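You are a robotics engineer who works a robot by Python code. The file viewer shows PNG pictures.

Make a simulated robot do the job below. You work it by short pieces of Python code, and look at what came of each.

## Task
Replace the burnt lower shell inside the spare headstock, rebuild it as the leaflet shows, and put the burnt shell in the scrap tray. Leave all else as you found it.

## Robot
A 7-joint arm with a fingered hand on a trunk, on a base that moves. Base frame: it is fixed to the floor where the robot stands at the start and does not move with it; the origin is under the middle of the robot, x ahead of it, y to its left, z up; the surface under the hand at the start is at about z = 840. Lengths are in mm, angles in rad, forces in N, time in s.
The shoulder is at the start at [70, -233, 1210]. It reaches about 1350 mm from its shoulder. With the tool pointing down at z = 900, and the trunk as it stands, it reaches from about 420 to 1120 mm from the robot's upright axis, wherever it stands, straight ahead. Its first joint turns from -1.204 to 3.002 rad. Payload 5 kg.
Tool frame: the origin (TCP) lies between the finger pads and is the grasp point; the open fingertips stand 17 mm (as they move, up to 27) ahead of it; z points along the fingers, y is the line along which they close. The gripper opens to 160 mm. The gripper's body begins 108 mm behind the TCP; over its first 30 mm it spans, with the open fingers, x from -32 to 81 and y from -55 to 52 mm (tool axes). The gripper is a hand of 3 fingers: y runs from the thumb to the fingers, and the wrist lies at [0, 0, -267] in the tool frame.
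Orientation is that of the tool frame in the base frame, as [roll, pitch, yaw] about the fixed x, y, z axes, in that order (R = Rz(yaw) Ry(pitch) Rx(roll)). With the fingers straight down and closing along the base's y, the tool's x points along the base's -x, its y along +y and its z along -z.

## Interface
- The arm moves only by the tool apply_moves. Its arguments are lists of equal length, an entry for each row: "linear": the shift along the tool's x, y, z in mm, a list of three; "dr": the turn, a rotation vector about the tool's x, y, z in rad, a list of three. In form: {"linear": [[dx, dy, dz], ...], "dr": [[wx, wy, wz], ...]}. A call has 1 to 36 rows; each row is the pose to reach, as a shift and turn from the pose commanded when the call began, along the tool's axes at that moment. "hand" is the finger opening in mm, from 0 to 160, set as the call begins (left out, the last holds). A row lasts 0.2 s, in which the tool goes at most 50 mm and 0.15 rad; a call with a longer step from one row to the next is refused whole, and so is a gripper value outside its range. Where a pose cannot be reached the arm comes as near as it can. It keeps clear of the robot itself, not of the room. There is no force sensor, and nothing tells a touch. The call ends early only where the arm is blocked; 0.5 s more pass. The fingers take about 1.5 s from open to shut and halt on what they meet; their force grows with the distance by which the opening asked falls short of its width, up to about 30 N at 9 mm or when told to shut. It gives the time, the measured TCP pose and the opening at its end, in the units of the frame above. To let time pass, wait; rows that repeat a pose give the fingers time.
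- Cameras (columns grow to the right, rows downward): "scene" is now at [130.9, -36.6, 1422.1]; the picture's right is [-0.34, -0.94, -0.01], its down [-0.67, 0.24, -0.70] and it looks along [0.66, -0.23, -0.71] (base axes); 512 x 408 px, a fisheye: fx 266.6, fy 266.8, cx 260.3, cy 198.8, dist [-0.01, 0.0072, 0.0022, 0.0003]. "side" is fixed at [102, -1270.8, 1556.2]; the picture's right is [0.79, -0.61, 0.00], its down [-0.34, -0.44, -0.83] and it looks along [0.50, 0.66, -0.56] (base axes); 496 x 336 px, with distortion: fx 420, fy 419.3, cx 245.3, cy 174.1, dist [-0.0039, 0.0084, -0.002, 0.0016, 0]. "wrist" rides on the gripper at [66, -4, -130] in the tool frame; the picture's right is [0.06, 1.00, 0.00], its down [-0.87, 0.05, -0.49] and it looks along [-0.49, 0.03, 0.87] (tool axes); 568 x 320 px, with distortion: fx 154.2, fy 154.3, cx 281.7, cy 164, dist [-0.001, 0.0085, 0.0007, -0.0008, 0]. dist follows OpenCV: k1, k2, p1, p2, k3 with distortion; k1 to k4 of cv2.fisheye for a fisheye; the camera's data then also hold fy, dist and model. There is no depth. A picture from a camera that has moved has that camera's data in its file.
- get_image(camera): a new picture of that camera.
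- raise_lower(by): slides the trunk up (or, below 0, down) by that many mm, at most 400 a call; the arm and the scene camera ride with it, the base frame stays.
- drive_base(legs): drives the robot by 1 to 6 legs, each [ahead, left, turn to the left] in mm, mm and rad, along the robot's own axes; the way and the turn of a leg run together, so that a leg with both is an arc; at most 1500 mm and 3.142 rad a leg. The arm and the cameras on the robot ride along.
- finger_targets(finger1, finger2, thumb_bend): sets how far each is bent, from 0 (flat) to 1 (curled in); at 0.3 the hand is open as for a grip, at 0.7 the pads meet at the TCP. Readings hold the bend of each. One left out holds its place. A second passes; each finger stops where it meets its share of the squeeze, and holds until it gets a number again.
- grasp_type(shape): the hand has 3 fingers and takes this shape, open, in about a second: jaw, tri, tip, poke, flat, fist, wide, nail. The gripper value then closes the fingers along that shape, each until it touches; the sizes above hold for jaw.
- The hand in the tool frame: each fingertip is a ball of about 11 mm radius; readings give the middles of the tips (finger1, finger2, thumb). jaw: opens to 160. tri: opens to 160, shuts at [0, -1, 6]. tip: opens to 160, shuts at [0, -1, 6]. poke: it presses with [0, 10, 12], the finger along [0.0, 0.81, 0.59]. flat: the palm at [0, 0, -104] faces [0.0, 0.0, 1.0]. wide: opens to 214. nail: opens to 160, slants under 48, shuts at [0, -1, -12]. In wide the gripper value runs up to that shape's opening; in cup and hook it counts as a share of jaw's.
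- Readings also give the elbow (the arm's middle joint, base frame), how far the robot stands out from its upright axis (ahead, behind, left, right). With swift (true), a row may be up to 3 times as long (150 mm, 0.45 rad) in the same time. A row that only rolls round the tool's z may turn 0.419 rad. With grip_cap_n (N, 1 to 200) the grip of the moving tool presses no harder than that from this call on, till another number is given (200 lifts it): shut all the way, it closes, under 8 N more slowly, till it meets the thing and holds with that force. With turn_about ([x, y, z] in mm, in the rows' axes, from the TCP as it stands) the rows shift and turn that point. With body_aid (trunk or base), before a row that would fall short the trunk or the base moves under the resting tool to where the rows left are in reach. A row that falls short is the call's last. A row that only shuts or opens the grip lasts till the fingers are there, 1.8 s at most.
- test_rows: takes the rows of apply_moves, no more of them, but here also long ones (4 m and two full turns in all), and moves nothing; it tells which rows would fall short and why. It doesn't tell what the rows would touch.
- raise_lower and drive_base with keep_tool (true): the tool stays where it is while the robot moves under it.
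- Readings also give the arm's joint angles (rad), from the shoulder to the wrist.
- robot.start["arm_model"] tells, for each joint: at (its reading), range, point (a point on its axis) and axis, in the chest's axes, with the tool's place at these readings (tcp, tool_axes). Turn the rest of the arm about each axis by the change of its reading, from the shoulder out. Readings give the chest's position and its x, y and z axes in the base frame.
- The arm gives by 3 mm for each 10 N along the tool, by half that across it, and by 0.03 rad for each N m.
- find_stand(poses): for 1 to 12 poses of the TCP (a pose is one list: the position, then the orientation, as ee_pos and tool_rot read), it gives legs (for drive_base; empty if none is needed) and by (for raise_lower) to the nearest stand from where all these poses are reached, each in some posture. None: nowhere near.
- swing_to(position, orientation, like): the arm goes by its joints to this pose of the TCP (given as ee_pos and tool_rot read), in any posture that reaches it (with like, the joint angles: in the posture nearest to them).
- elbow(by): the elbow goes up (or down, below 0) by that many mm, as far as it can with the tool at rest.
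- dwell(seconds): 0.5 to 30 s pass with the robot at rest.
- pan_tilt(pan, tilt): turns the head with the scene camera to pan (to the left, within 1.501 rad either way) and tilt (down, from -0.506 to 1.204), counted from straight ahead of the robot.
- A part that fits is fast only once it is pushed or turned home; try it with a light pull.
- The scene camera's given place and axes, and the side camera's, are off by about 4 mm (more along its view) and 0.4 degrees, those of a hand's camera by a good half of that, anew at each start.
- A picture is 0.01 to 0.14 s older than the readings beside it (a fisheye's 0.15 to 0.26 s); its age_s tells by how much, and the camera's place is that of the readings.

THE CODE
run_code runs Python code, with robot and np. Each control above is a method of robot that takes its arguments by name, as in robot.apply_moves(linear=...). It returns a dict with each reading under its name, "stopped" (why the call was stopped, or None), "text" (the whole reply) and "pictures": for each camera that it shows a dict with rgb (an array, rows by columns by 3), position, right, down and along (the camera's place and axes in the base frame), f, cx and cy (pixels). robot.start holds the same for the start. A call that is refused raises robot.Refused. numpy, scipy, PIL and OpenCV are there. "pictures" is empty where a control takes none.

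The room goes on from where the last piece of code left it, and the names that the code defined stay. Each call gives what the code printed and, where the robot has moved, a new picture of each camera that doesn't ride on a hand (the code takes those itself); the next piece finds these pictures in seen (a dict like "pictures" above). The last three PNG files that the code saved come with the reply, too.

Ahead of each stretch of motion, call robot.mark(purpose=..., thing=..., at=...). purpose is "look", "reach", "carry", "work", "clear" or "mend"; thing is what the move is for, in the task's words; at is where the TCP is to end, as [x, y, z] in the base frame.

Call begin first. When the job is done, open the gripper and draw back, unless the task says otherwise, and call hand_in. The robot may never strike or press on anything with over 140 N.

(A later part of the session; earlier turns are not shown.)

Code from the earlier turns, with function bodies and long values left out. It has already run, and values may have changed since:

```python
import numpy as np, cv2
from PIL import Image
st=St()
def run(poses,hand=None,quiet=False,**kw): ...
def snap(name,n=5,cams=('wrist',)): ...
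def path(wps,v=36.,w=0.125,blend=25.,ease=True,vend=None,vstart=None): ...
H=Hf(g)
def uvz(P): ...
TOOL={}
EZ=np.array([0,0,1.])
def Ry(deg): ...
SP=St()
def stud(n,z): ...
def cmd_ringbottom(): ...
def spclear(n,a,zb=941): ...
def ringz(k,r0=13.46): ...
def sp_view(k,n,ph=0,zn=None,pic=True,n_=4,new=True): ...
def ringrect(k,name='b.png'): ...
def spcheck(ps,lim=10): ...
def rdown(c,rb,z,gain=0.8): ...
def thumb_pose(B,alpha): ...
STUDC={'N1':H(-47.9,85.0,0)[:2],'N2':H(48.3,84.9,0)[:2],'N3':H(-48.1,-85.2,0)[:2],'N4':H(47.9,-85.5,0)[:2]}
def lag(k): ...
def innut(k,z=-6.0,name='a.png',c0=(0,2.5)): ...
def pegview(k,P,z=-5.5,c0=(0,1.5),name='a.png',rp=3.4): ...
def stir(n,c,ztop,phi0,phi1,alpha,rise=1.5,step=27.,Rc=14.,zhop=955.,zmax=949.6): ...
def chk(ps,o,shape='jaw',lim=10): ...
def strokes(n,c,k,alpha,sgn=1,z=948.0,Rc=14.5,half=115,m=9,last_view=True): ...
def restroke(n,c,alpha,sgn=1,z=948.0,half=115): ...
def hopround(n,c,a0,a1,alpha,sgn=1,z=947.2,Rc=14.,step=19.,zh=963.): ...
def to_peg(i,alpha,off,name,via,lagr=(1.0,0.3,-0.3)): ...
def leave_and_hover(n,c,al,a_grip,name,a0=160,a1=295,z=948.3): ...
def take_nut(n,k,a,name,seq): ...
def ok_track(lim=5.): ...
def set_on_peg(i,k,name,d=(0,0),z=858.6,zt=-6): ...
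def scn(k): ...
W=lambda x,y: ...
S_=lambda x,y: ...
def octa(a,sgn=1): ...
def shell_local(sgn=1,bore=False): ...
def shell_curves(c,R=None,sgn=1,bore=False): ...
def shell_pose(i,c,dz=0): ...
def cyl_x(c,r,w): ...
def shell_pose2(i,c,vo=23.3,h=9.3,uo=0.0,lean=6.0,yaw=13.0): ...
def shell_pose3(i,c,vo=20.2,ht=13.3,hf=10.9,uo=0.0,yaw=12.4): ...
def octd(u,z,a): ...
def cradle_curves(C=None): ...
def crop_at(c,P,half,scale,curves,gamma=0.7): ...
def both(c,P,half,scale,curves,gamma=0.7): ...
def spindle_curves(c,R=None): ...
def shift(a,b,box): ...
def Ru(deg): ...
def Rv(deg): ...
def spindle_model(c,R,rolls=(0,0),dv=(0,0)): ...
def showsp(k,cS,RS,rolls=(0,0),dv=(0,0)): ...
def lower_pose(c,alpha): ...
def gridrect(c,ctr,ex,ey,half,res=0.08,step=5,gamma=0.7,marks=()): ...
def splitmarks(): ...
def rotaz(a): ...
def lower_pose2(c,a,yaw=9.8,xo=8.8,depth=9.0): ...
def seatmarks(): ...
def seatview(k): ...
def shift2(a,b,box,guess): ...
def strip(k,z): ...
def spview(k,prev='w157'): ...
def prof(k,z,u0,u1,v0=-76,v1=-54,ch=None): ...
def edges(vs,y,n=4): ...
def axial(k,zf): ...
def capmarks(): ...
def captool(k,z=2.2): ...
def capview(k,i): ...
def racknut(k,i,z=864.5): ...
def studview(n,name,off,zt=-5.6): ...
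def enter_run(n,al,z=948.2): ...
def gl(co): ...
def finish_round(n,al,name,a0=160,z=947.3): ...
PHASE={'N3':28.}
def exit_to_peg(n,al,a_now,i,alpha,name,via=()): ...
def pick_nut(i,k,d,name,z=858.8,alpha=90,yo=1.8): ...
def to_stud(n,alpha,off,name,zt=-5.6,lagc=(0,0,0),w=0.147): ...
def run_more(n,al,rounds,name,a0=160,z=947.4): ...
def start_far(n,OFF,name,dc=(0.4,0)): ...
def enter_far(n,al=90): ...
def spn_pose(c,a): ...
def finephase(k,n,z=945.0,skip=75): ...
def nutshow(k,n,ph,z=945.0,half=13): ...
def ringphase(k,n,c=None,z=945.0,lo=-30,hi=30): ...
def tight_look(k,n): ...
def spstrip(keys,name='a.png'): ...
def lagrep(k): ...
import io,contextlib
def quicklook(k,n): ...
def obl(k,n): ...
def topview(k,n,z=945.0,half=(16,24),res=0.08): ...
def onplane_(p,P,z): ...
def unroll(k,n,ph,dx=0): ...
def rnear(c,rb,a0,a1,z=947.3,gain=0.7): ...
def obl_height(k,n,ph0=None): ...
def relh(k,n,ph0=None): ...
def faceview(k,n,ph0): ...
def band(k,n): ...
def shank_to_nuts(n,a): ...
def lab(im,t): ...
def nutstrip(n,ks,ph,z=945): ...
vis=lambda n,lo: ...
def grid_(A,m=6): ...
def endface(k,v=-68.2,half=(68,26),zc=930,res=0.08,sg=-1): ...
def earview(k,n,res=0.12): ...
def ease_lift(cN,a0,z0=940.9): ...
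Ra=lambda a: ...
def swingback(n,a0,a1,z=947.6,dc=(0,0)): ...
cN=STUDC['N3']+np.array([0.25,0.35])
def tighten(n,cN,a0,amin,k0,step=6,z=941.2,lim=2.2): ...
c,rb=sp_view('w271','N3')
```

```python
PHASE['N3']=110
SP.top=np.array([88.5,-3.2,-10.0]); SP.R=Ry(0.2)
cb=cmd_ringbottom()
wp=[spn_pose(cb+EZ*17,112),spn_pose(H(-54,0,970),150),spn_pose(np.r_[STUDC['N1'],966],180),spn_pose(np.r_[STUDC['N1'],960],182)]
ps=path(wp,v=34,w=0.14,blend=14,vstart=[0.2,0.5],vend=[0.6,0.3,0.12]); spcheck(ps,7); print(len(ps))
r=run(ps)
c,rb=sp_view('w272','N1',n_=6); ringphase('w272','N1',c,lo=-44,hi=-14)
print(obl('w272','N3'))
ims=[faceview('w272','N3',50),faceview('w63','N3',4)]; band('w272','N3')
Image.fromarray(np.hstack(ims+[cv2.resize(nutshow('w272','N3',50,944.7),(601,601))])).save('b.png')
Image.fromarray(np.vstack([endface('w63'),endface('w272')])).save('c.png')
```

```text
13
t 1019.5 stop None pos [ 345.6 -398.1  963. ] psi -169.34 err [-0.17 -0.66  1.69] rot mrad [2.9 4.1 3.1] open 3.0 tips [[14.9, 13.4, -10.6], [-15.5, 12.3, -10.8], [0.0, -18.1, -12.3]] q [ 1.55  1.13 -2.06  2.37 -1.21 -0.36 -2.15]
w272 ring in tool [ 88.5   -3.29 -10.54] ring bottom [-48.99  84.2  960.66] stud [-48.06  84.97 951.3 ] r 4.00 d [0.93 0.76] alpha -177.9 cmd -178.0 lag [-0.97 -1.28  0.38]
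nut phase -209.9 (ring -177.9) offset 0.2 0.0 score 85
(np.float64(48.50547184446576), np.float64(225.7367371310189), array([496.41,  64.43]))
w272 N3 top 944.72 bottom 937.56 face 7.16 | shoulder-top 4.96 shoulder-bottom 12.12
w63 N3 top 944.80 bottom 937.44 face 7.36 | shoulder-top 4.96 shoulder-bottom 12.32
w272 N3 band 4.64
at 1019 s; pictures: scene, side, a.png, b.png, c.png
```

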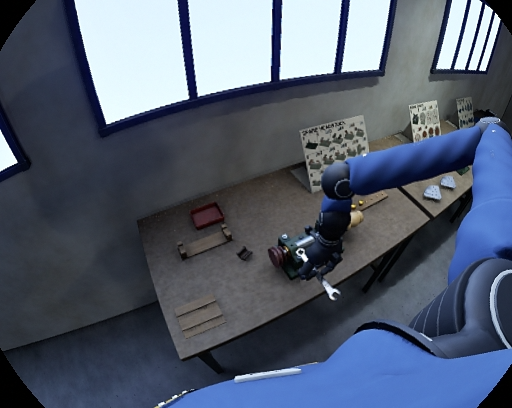

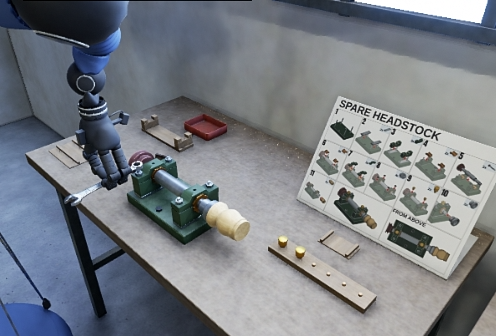

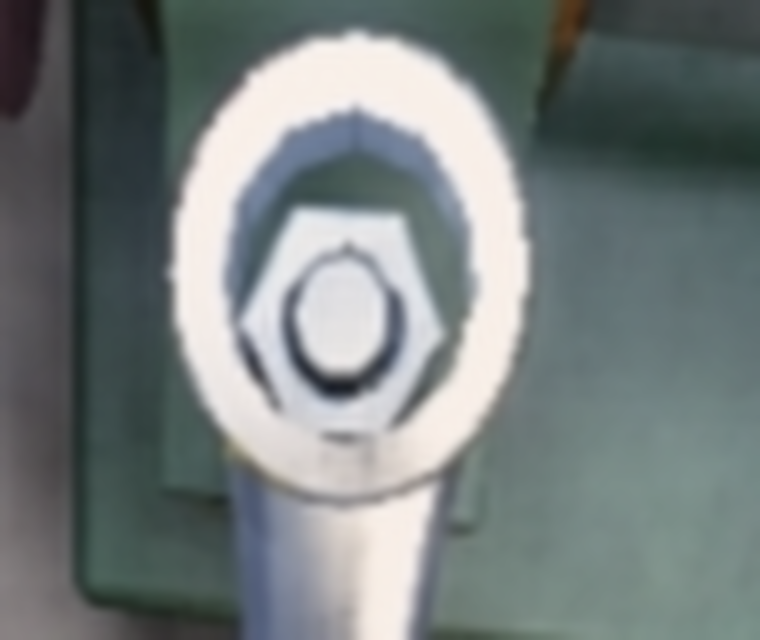

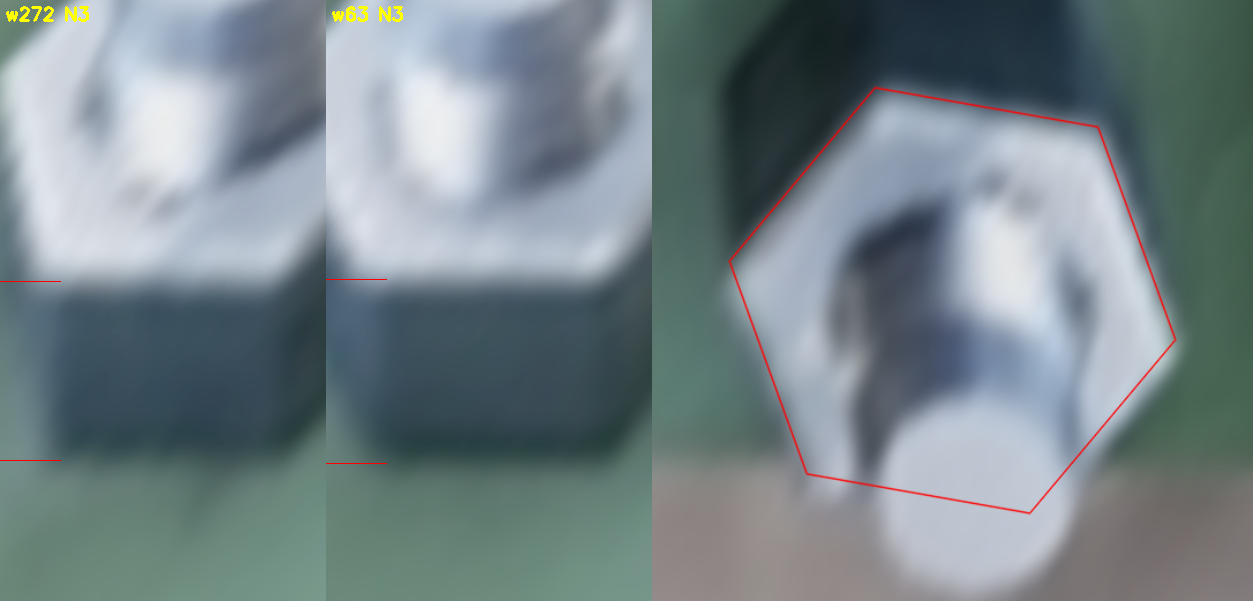

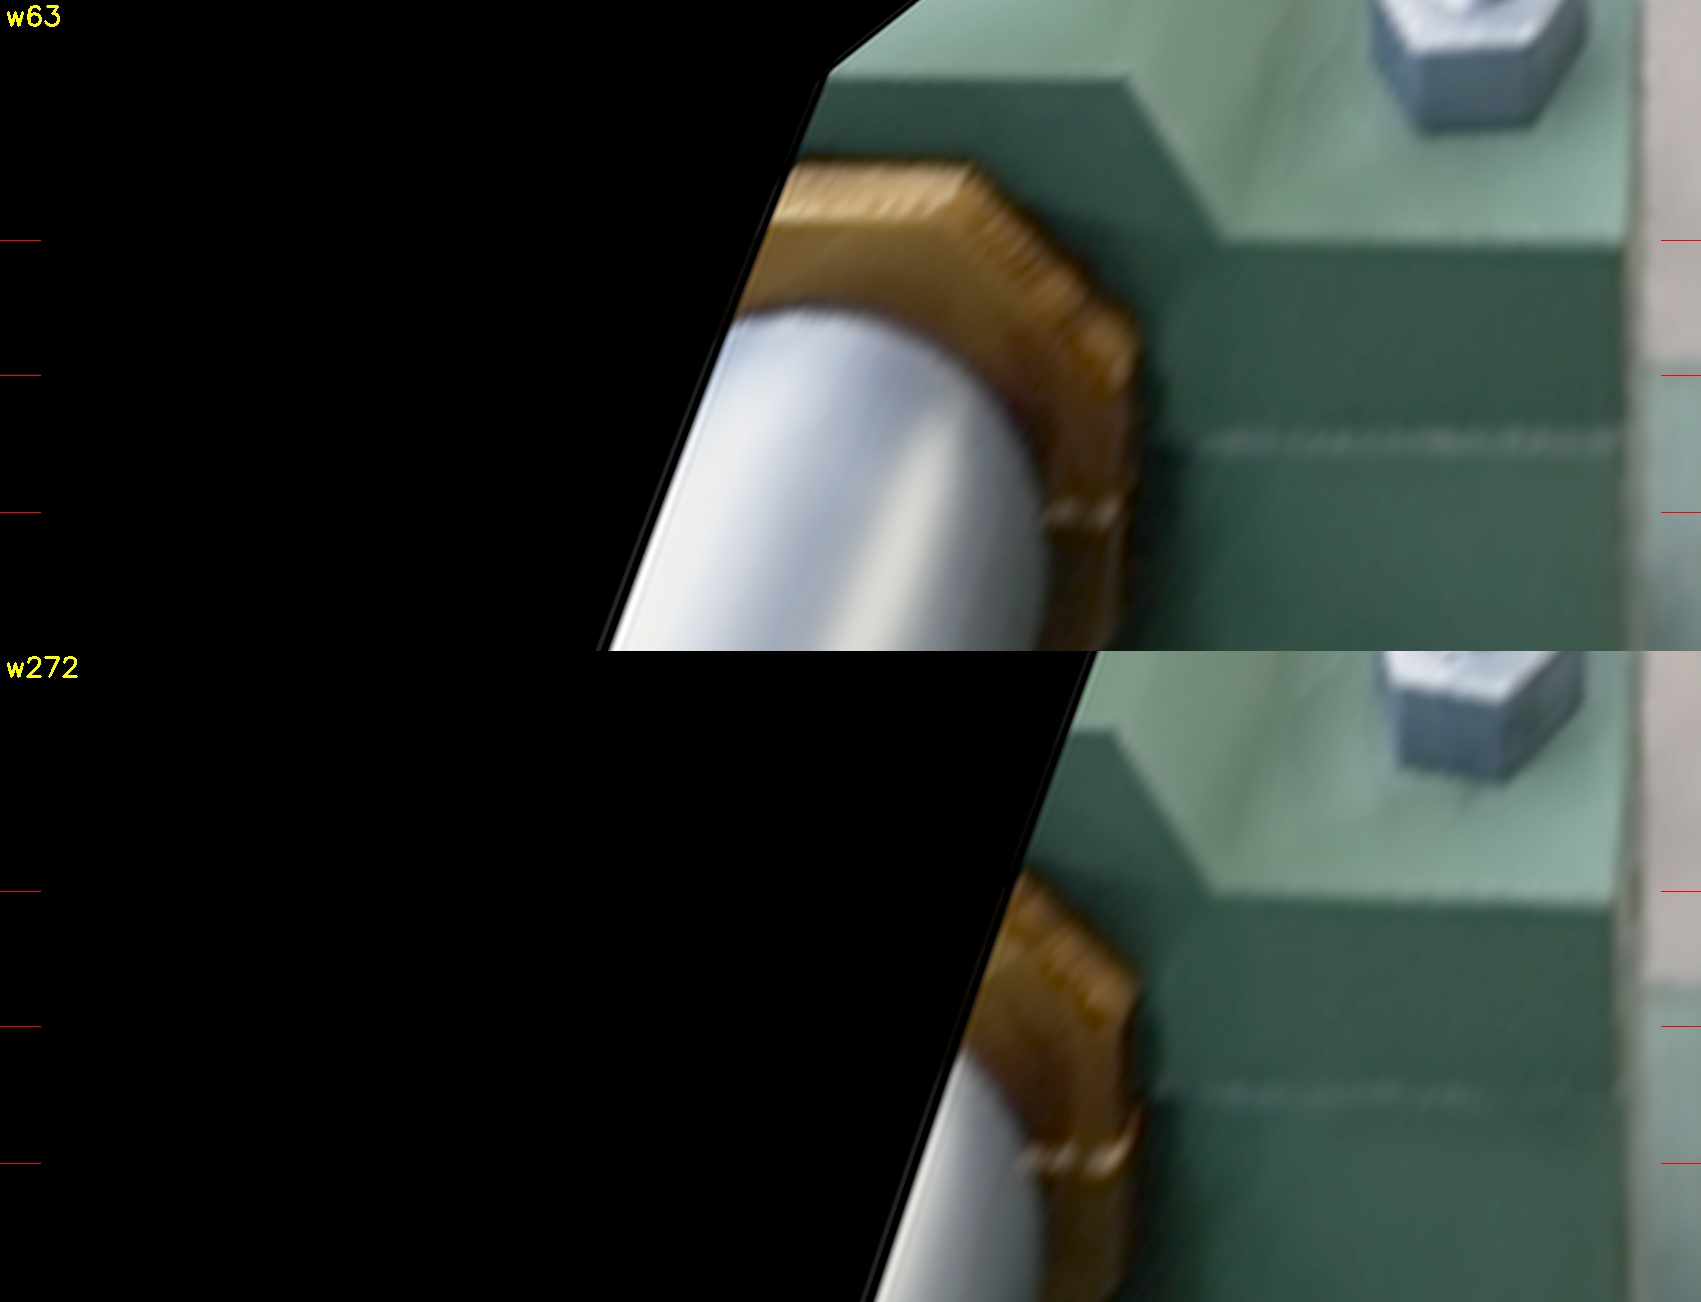

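```python
cb=cmd_ringbottom(); tg=STUDC['N1']+np.array([0.5,0.6])
s=np.cumsum([0.35,0.8,1,1,1,0.7,0.3,0.0]); s/=s[-1]
zz=[959.5,958,955.5,953,950.5,948.3,947.2,946.8]
r=run([spn_pose(np.r_[cb[:2]+(tg-cb[:2])*min(1,2*t),z],182+(150.5-182)*t) for t,z in zip(s,zz)])
c,rb=sp_view('w273','N1'); ringrect('w273'); ph=ringphase('w273','N1',c,lo=-10,hi=10)
```

```text
t 1021.3 stop None pos [ 348.5 -349.6  948.7] psi 159.20 err [-0.45 -0.78  0.59] rot mrad [-0.   1.6  3.9] open 3.0 tips [[14.9, 13.4, -10.6], [-15.5, 12.3, -10.8], [0.0, -18.1, -12.3]] q [ 1.51  1.01 -2.05  2.37 -1.21 -0.4  -1.48]
w273 ring in tool [ 88.46  -3.16 -10.41] ring bottom [-48.61  85.27 947.29] stud [-48.11  85.14 951.3 ] r 4.05 d [ 0.5  -0.14] alpha 150.7 cmd 150.5 lag [-1.33 -0.62  0.15]
nut phase 153.2 (ring 150.7) offset -0.2 0.2 score 79
at 1021 s; pictures: scene, side, a.png, b.png
```

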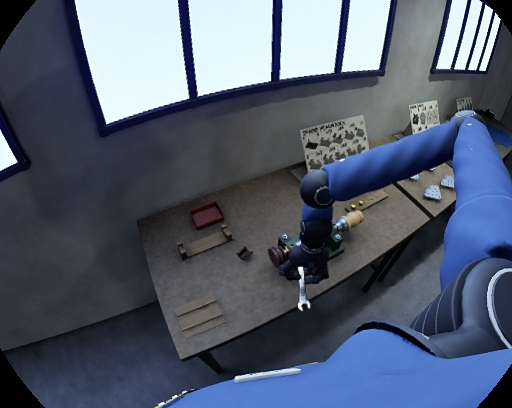

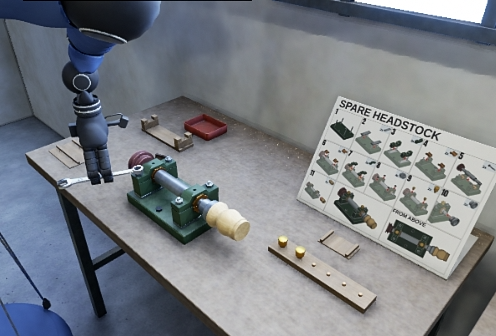

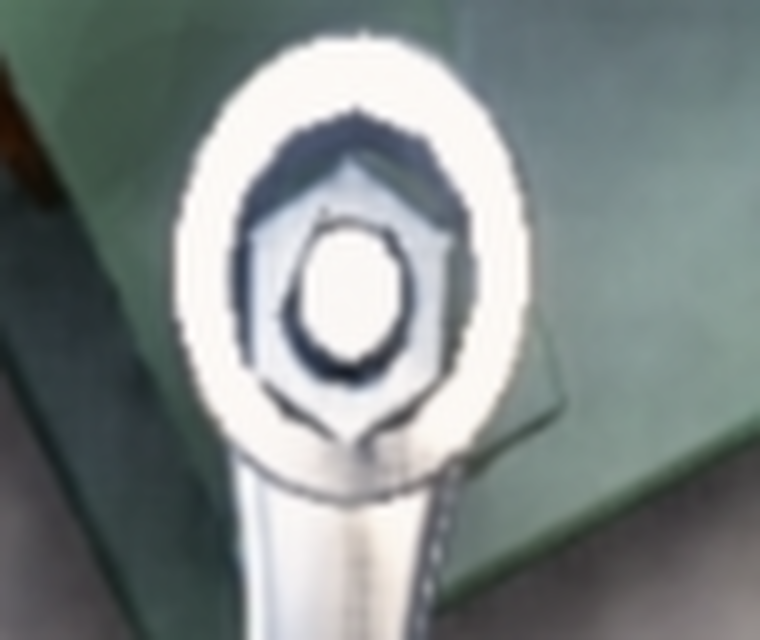

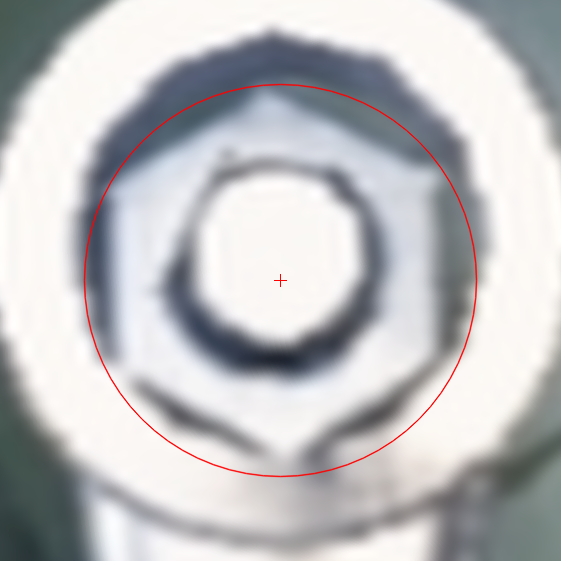

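```python
robot.mark(purpose="work",thing="tighten the nut with the spanner",at=list(map(float,spn_pose(np.r_[STUDC['N1'],941],98)[0])))
cb=cmd_ringbottom(); d=(c[:2]-rb[:2])*0.6; dz=941.0-rb[2]
r=run([spn_pose(np.r_[cb[:2]+d,cb[2]+dz*t],152.3) for t in (0.03,0.2,0.5,0.8,1)])
c,rb=sp_view('w274','N1'); ringrect('w274'); print(uvz(cmd_ringbottom()))
```

```text
t 1022.6 stop None pos [ 348.3 -352.6  941.7] psi 160.98 err [-0.1  -1.1  -0.12] rot mrad [ 2.3 -1.3  3.4] open 3.4 tips [[14.9, 13.4, -10.6], [-14.9, 13.0, -9.9], [0.0, -18.1, -12.3]] q [ 1.5   1.02 -2.06  2.36 -1.2  -0.41 -1.53]
w274 ring in tool [ 88.39  -3.59 -11.34] ring bottom [-48.2   84.92 941.65] stud [-48.07  84.71 951.3 ] r 4.03 d [ 0.13 -0.21] alpha 152.4 cmd 152.3 lag [-1.36 -1.25 -0.25]
[-47.02  85.44 940.51]
at 1024 s; pictures: scene, side, a.png, b.png
```

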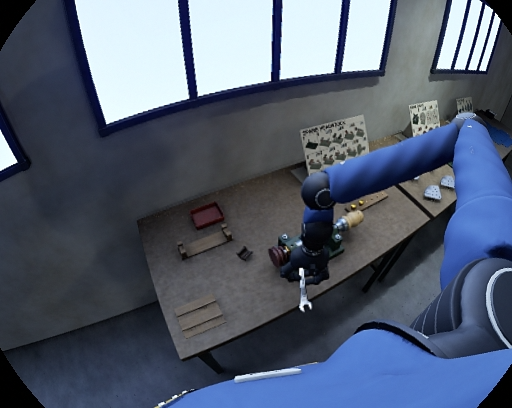

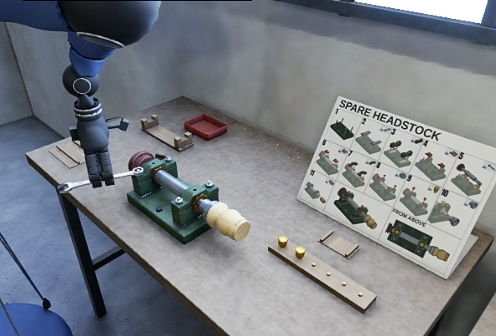

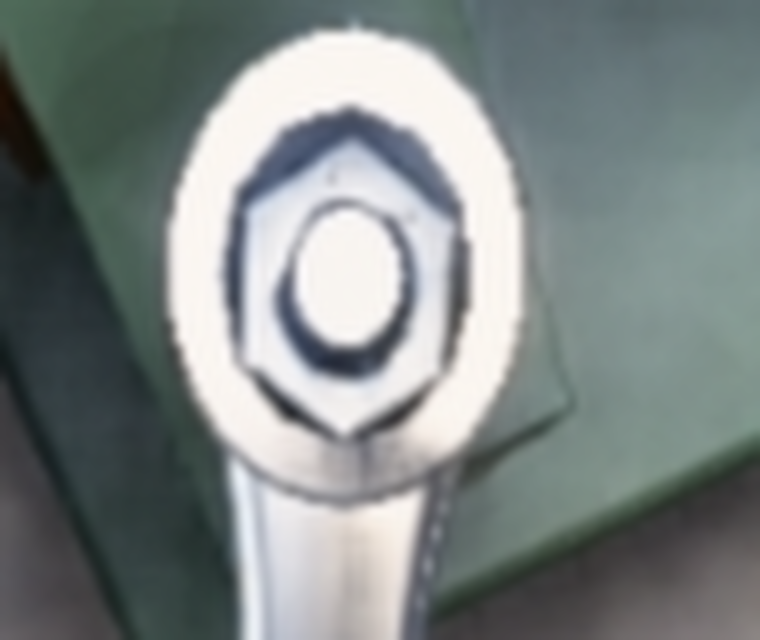

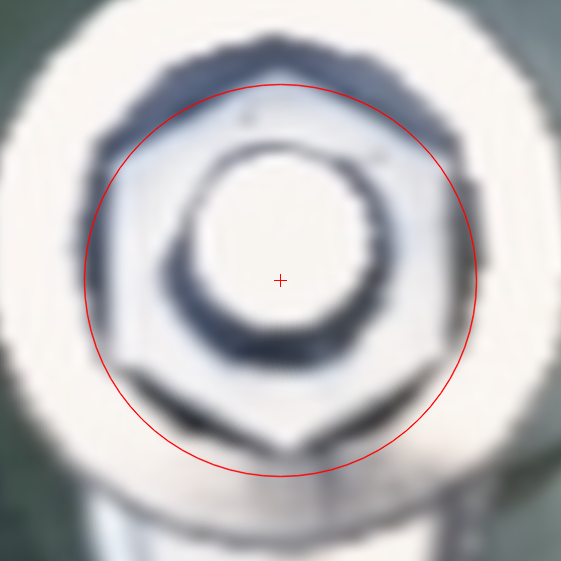

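```python
SP.top=np.array([88.45,-3.4,-10.8]); SP.R=Ry(0.6)
cN=STUDC['N1']+np.array([0.5,0.4]); print(spclear('N1',97,941.3))
a=tighten('N1',cN,152.3,96,'w275',step=13.8,z=941.4,lim=2.6)
```

```text
((10.7, 'pulley', [0.0, -41.0, -21.0]), (7.5, 'cap1'))
w275_0 cmd 138.5 nut 141.3 d 2.8 lag [-0.7  1.  -0.2] meas [ 0.3 -0.6 -0.1] [ 4. -2. -5.] ring [ 88.4  -3.8 -10.9] rbz 941.6 open 3.3
w275_1 cmd 124.7 nut 129.3 d 4.6 lag [-0.4  1.2  0.1] meas [ 0.6  0.7 -1.2] [-2. -4. -4.] ring [ 88.6  -3.8 -10.4] rbz 940.5 open 3.4
w275_2 cmd 110.9 nut 114.6 d 3.7 lag [-0.5  1.5  0.5] meas [1.7 0.7 0.7] [-2.  0. -4.] ring [ 88.7  -4.  -10.6] rbz 940.7 open 3.4
w275_3 cmd 97.1 nut 102.2 d 5.1 lag [-0.6  1.1  0.8] meas [-0.3 -0.   0.9] [-6. -4. -4.] ring [ 87.1  -2.9 -15.9] rbz 945.8 open 3.3
at 1050 s; pictures: scene, side, a.png, b.png
```

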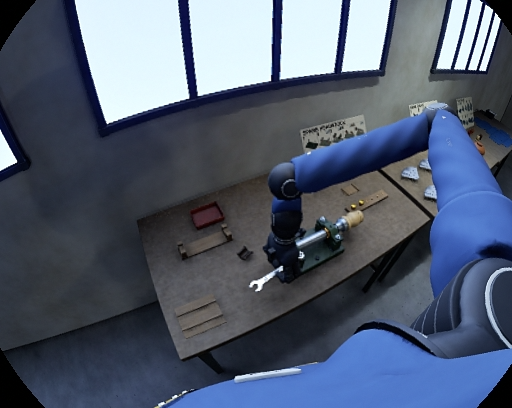

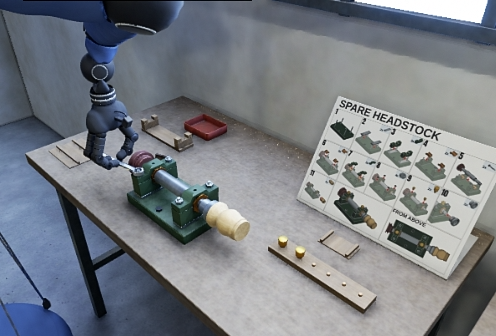

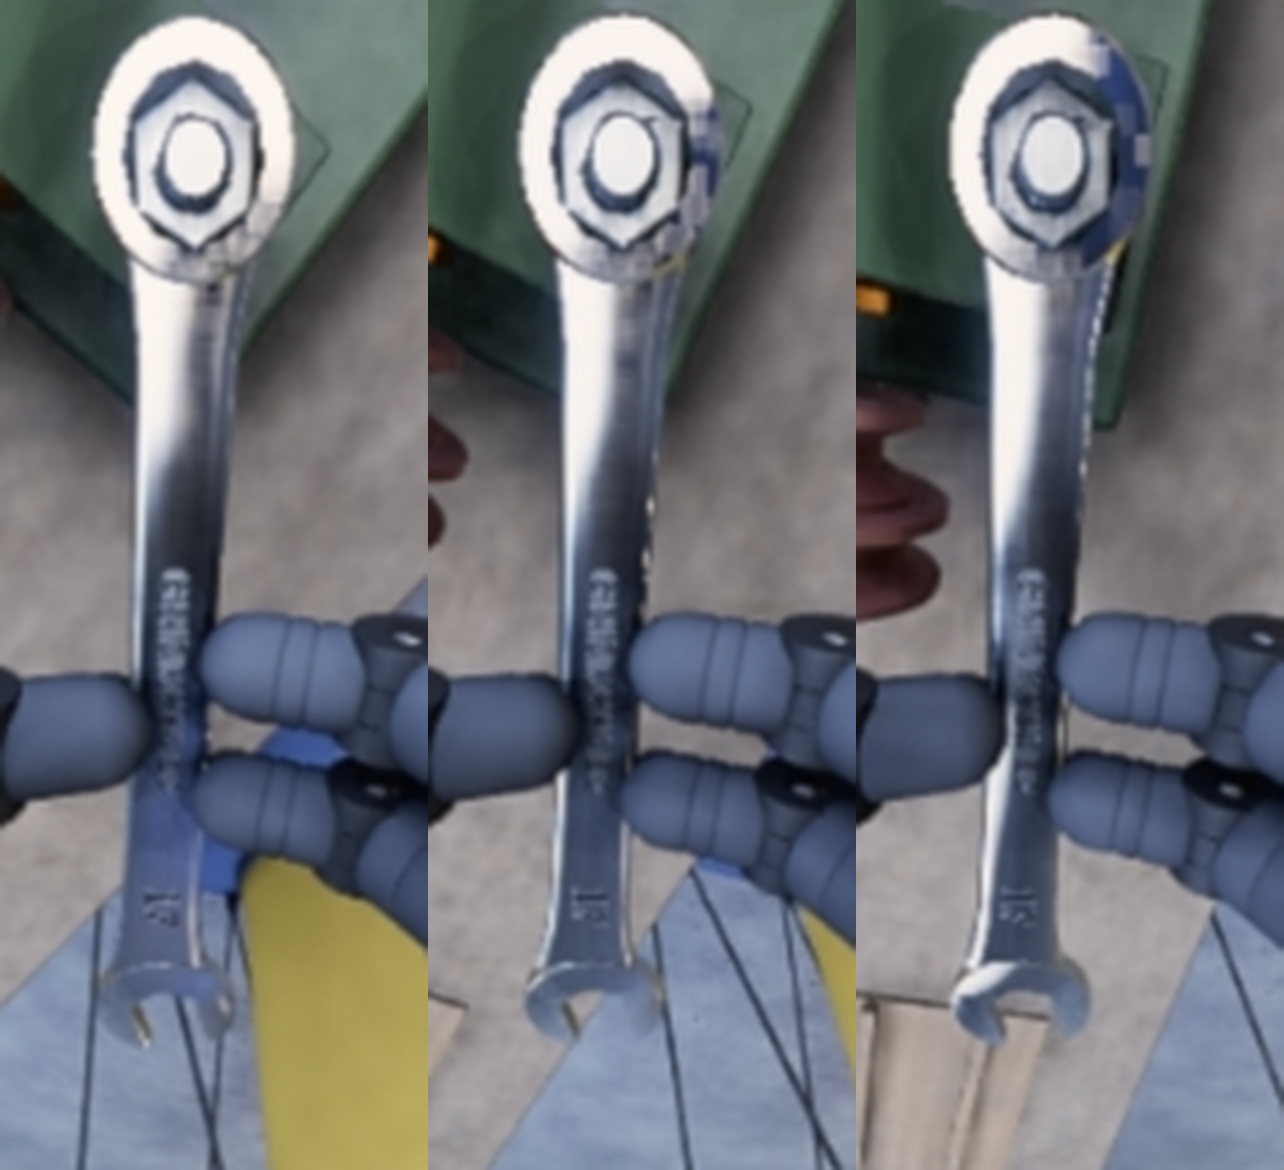

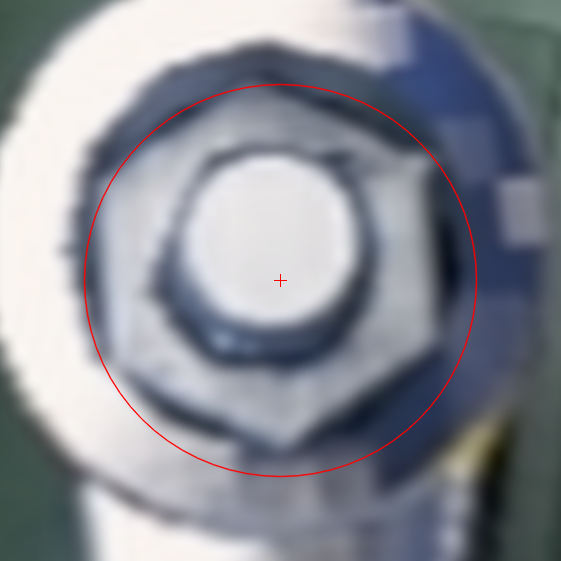

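```python
robot.mark(purpose="carry",thing="spanner",at=list(map(float,spn_pose(stud('N3',953),170)[0])))
r=ease_lift(cN,97.1,z0=941.3)
c,rb=sp_view('w276','N1'); spstrip(['w273','w275_3','w276'])
```

```text
t 1051.9 stop None pos [ 400.5 -294.7  949.3] psi 108.96 err [-0.23  0.45 -1.13] rot mrad [-0.4  5.8 -0.4] open 3.2 tips [[15.3, 12.7, -10.9], [-15.6, 13.6, -10.9], [0.0, -18.1, -12.3]] q [ 1.5   0.88 -1.99  2.28 -1.22 -0.33 -0.55]
w276 ring in tool [88.64 -3.77 -9.61] ring bottom [-48.44  85.61 947.2 ] stud [-48.19  85.31 951.3 ] r 4.10 d [ 0.25 -0.3 ] alpha 100.4 cmd 100.5 lag [-1.4   0.09 -0.88]
at 1052 s; pictures: scene, side, a.png
```

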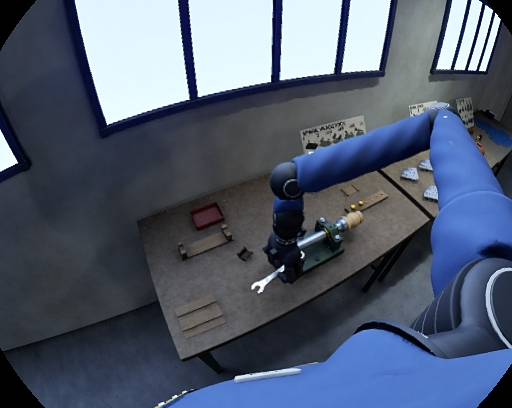

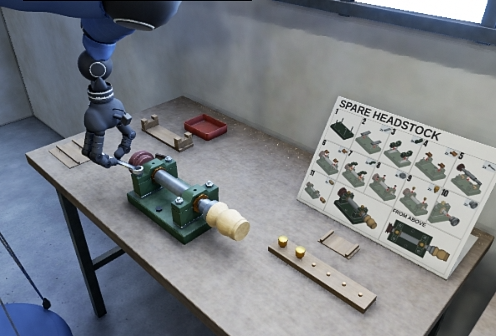

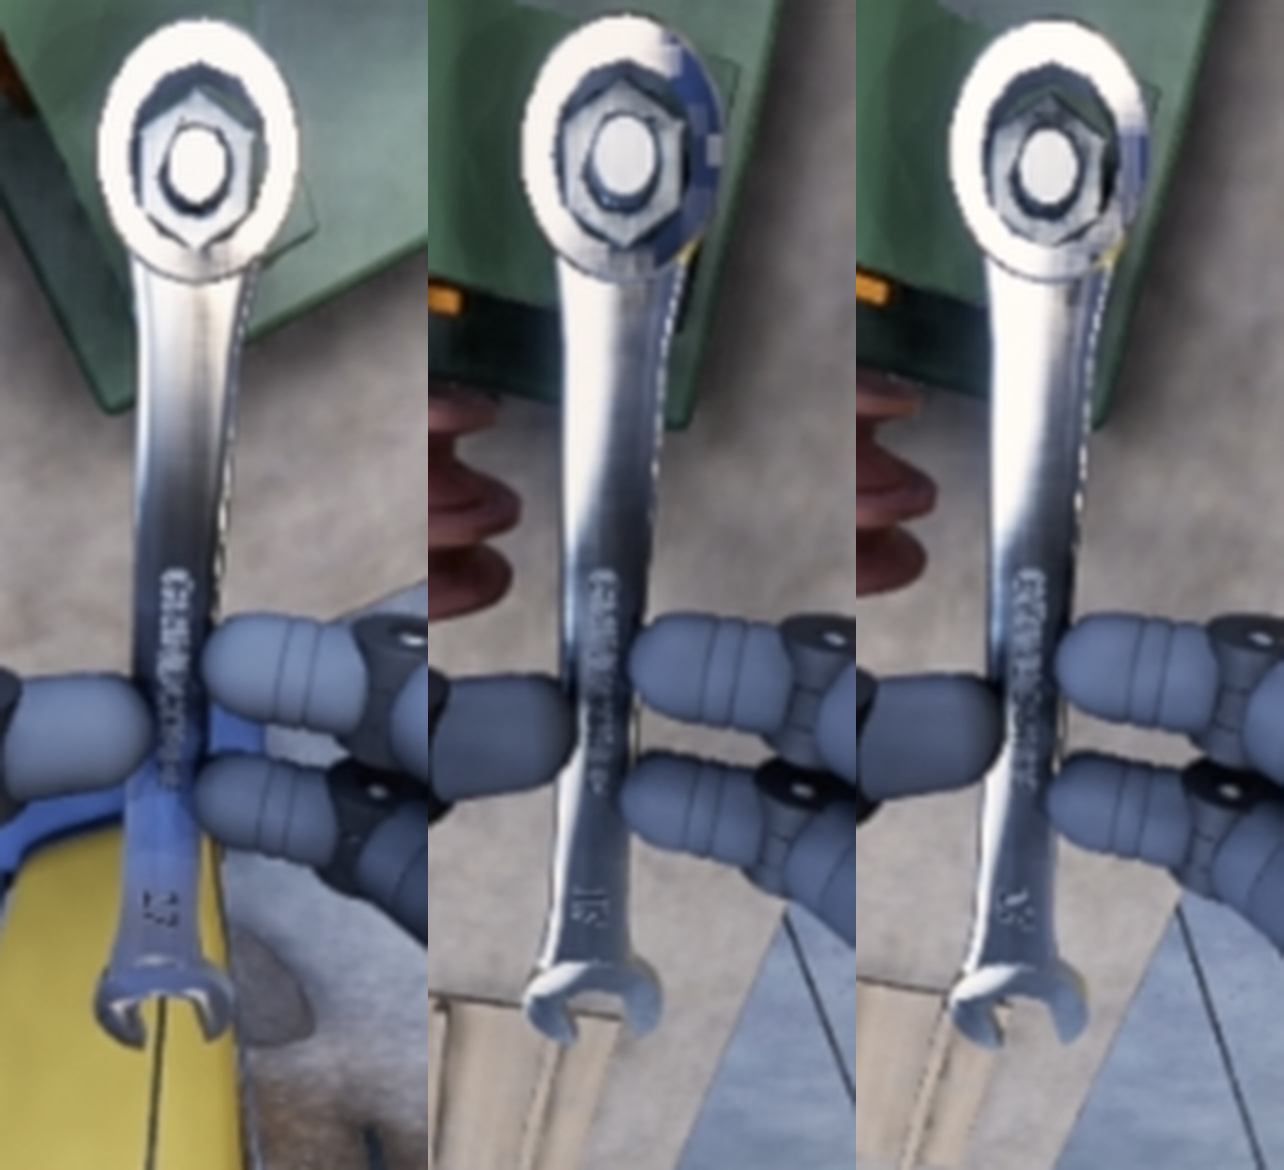

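```python
PHASE['N1']=102
SP.top=np.array([88.5,-3.5,-10.1]); SP.R=Ry(0.3)
cb=cmd_ringbottom(); tg=STUDC['N3']+np.array([0.5,0.6])
wp=[spn_pose(cb+EZ*18,105),spn_pose(H(-54,0,972),142),spn_pose(np.r_[tg,967],167),spn_pose(np.r_[tg,954],170.5)]
ps=path(wp,v=34,w=0.14,blend=14,vstart=[0.2,0.5],vend=[0.55,0.28,0.12,0.05]); spcheck(ps,7); print(len(ps))
r=run(ps)
c,rb=sp_view('w277','N3',n_=6); ringrect('w277'); ringphase('w277','N3',c,lo=-14,hi=14)
ims=[faceview('w277','N1',42)]; band('w277','N1')
Image.fromarray(np.hstack(ims+[cv2.resize(nutshow('w277','N1',42,944.5),(601,601))])).save('c.png')
```

```text
14
t 1055.0 stop None pos [ 368.4 -546.4  954.6] psi 178.85 err [-0.64  1.48 -0.76] rot mrad [ 0.6  2.8 -2.2] open 3.2 tips [[15.3, 12.7, -10.9], [-15.6, 13.6, -10.9], [0.0, -18.1, -12.3]] q [ 1.55  1.39 -2.03  2.19 -1.19 -0.27 -2.37]
w277 ring in tool [88.69 -3.56 -9.96] ring bottom [-48.3  -84.62 953.29] stud [-48.2  -85.22 951.3 ] r 4.06 d [ 0.1 -0.6] alpha 170.5 cmd 170.5 lag [-0.95 -0.04 -0.31]
nut phase 186.5 (ring 170.5) offset 0.0 0.0 score 76
w277 N1 top 944.36 bottom 936.96 face 7.40 | shoulder-top 5.08 shoulder-bottom 12.48
w277 N1 band 4.88
at 1055 s; pictures: scene, side, a.png, b.png, c.png
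```

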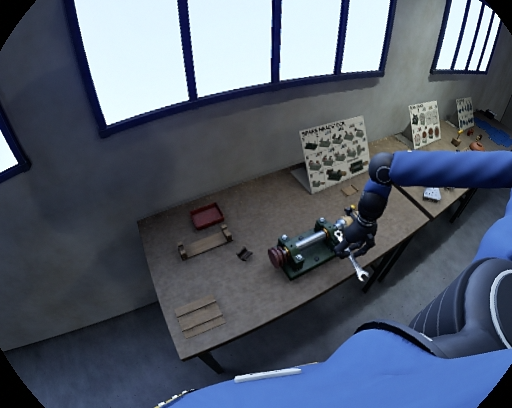

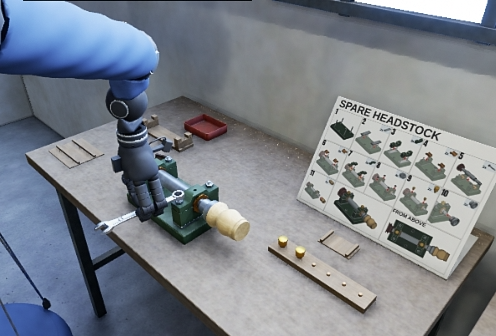

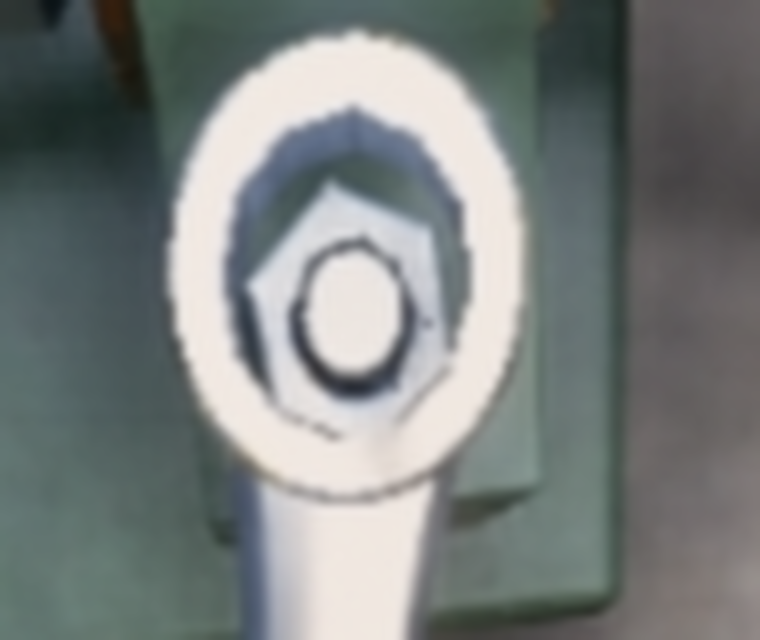

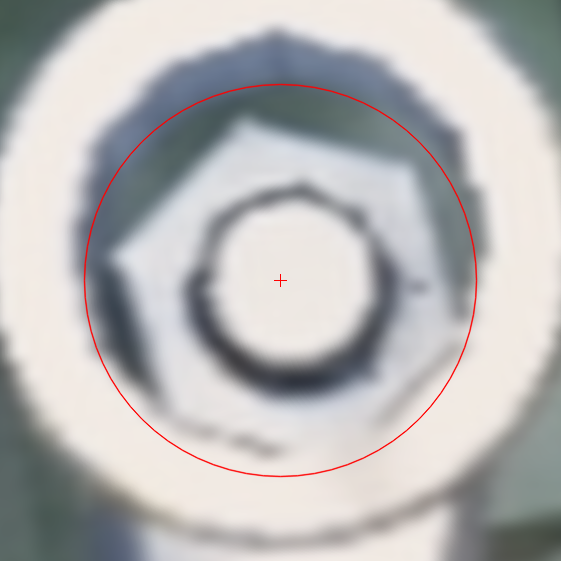

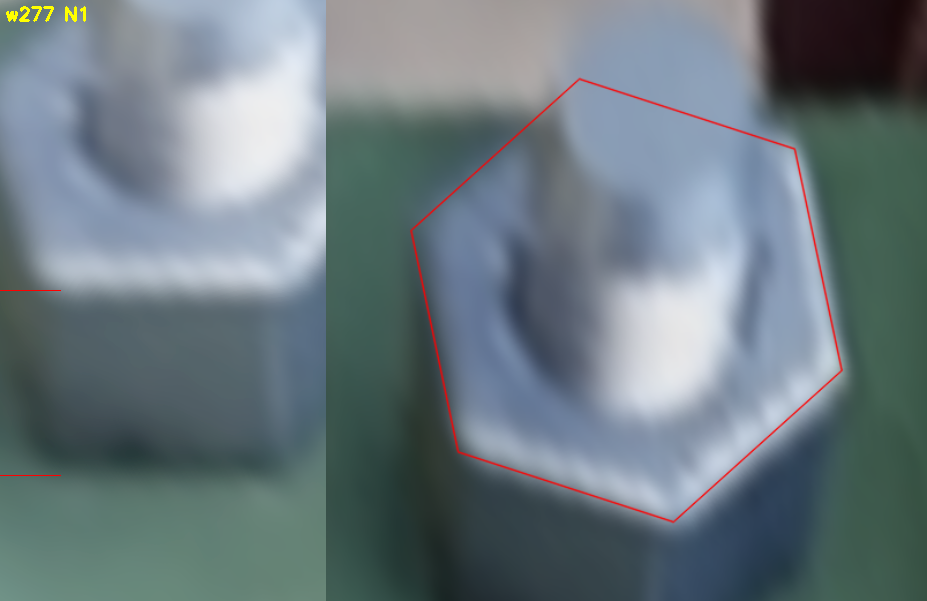

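```python
A=nutstrip('N2',['w265_1','w265_2','w265_3','w270_2','w270_3','w270_4'],4,944.4)+nutstrip('N4',['w257_2','w257_3','w257_4','w258','w259','w260'],55,944.1)+nutstrip('N1',['w261','w264_0','w267','w269','w270_0','w272'],32,944.5)+nutstrip('N3',['w259','w260','w261','w266','w271','w272'],49,944.8)
Image.fromarray(grid_(A)).save('a.png')
```

```text
at 1055 s; pictures: a.png
```

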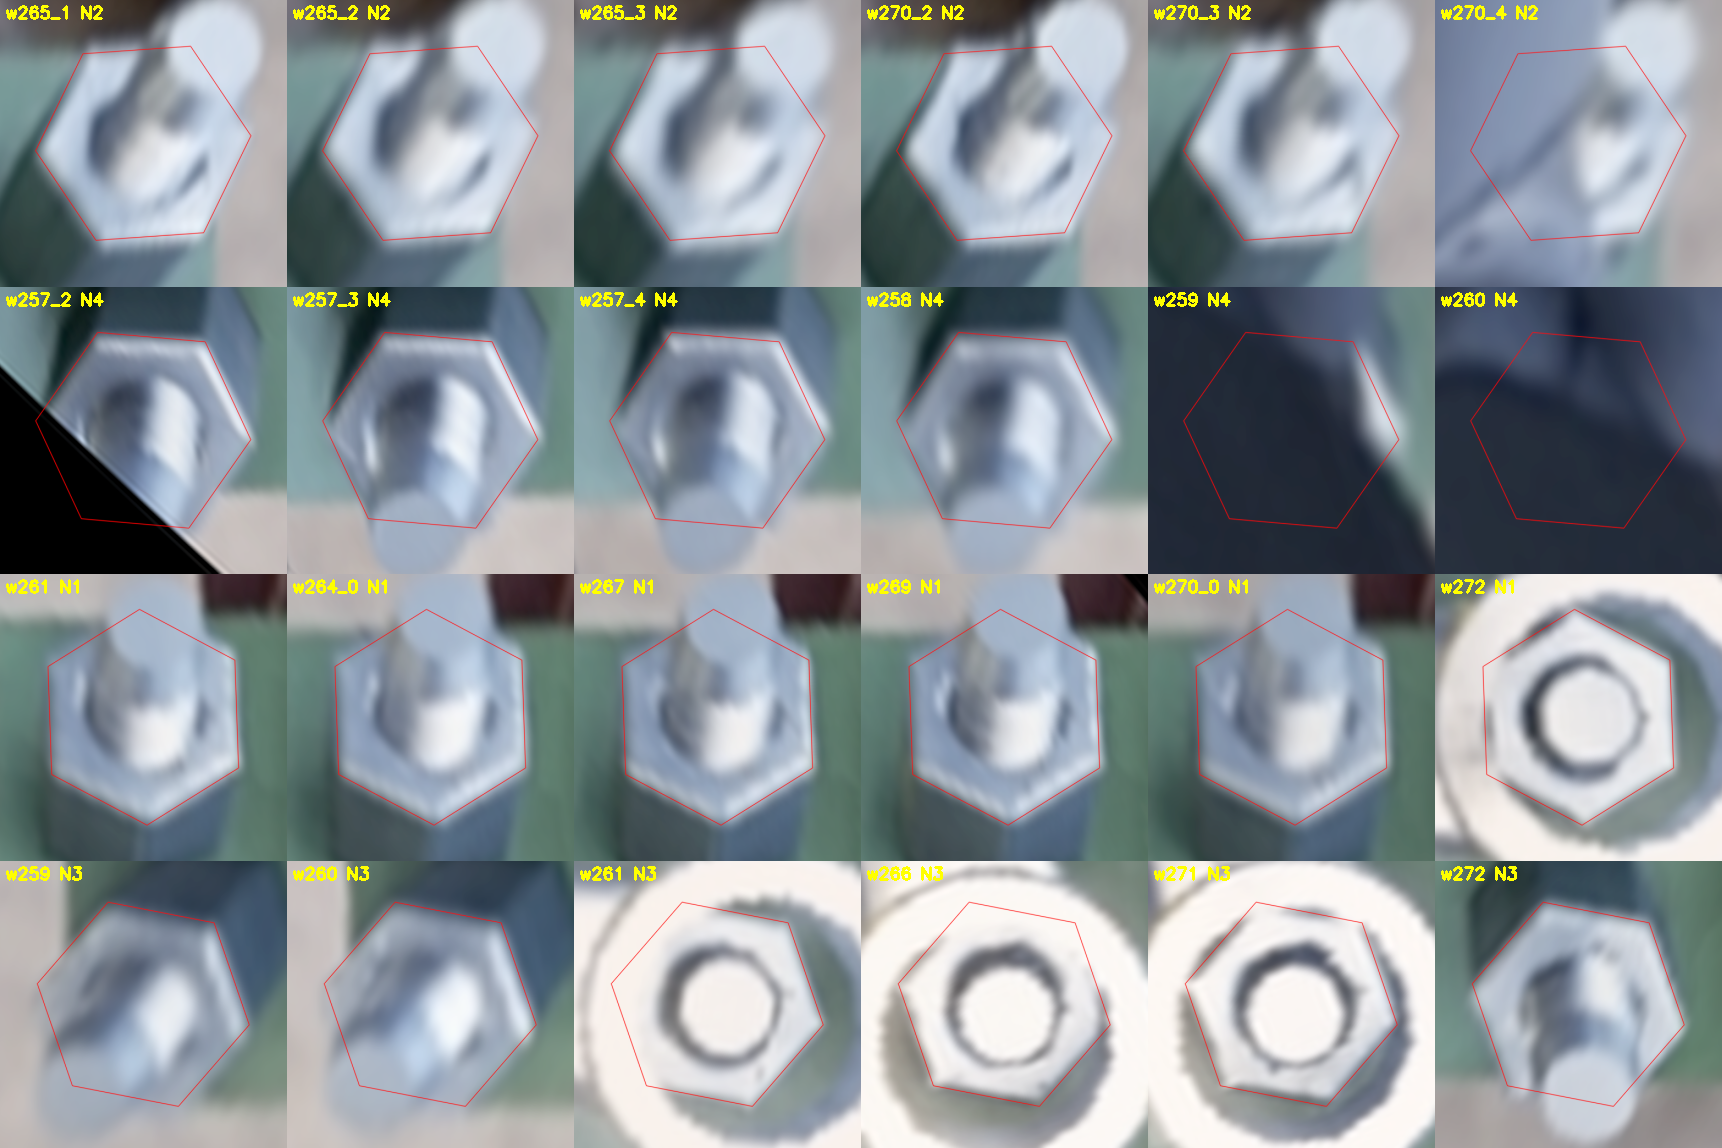

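```python
for i in range(4):
    r=robot.dwell(seconds=7); st.r=r
    k='w278_%d'%i; snap(k,3); TOOL[k]=TOOL['w277']
    print(r['text'][:40],end=' '); ringphase(k,'N3',c,lo=-10,hi=46)
ringrect('w278_3')
```

```text
t: 1062.0
ee_pos: [368.5, -546.2, 954.7] nut phase 186.5 (ring 170.5) offset 0.0 0.2 score 82
t: 1069.0
ee_pos: [368.5, -546.2, 954.7] nut phase 186.0 (ring 170.5) offset 0.0 0.2 score 77
t: 1076.0
ee_pos: [368.5, -546.2, 954.7] nut phase 187.5 (ring 170.5) offset -0.2 0.2 score 78
t: 1083.0
ee_pos: [368.5, -546.2, 954.7] nut phase 188.0 (ring 170.5) offset -0.2 0.2 score 80
at 1083 s; pictures: scene, side, b.png
```

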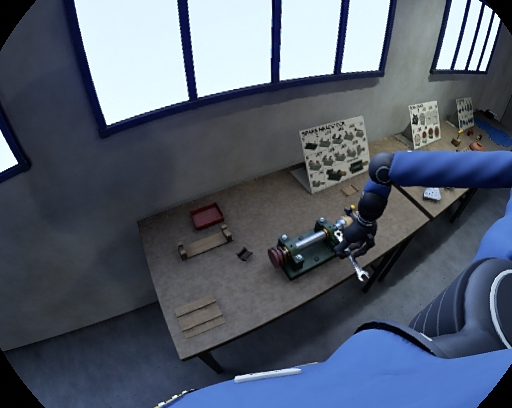

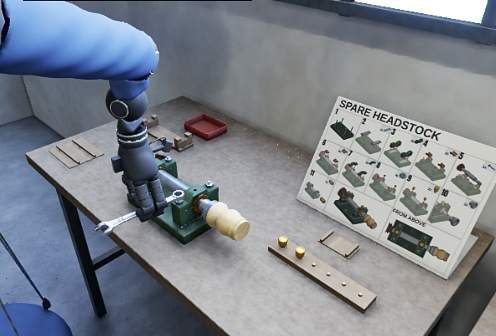

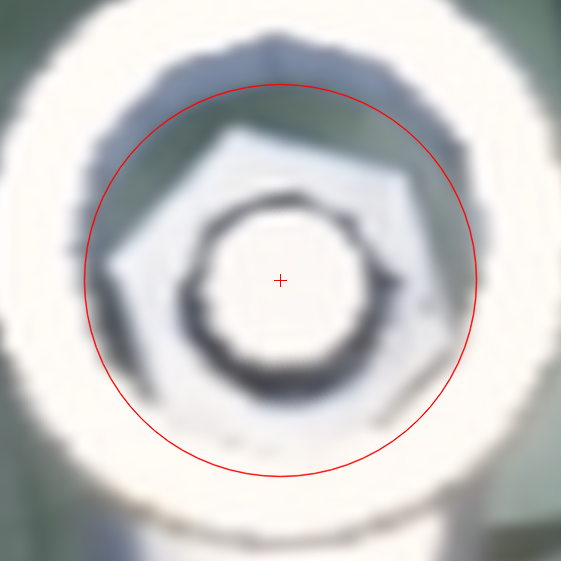

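```python
with contextlib.redirect_stdout(io.StringIO()): c,rb=sp_view('w279','N3',pic=False)
print(ringz('w279'),uvz(c)-uvz(rb))
cb=cmd_ringbottom(); tg=cb[:2]+0.5*(c[:2]-rb[:2])
ps=[spn_pose(np.r_[cb[:2]+(tg-cb[:2])*t,cb[2]+(947.0-cb[2])*s],170.5+(187.3-170.5)*t) for t,s in ((0.12,0.02),(0.42,0.12),(0.75,0.4),(0.95,0.75),(1,0.95),(1,1))]
r=run(ps)
c,rb=sp_view('w280','N3'); ringrect('w280'); ringphase('w280','N3',c,lo=-10,hi=10)
```

```text
[ 88.59  -3.22 -10.77] [-0.02 -0.19 -2.57]
t 1084.3 stop None pos [ 372.7 -573.3  948.1] psi -164.25 err [-0.69  0.2  -0.26] rot mrad [ 3.8  7.1 -0.5] open 3.1 tips [[15.9, 12.0, -10.3], [-14.9, 13.3, -10.0], [0.0, -18.1, -12.3]] q [ 1.54  1.42 -2.02  2.15 -1.17 -0.26 -2.74]
w280 ring in tool [ 88.52  -3.2  -10.96] ring bottom [-48.21 -85.64 946.75] stud [-48.23 -85.37 951.3 ] r 4.07 d [-0.02  0.26] alpha -172.9 cmd -172.7 lag [-0.83 -0.47 -0.83]
nut phase -173.4 (ring -172.9) offset 0.0 0.0 score 78
at 1084 s; pictures: scene, side, a.png, b.png
```

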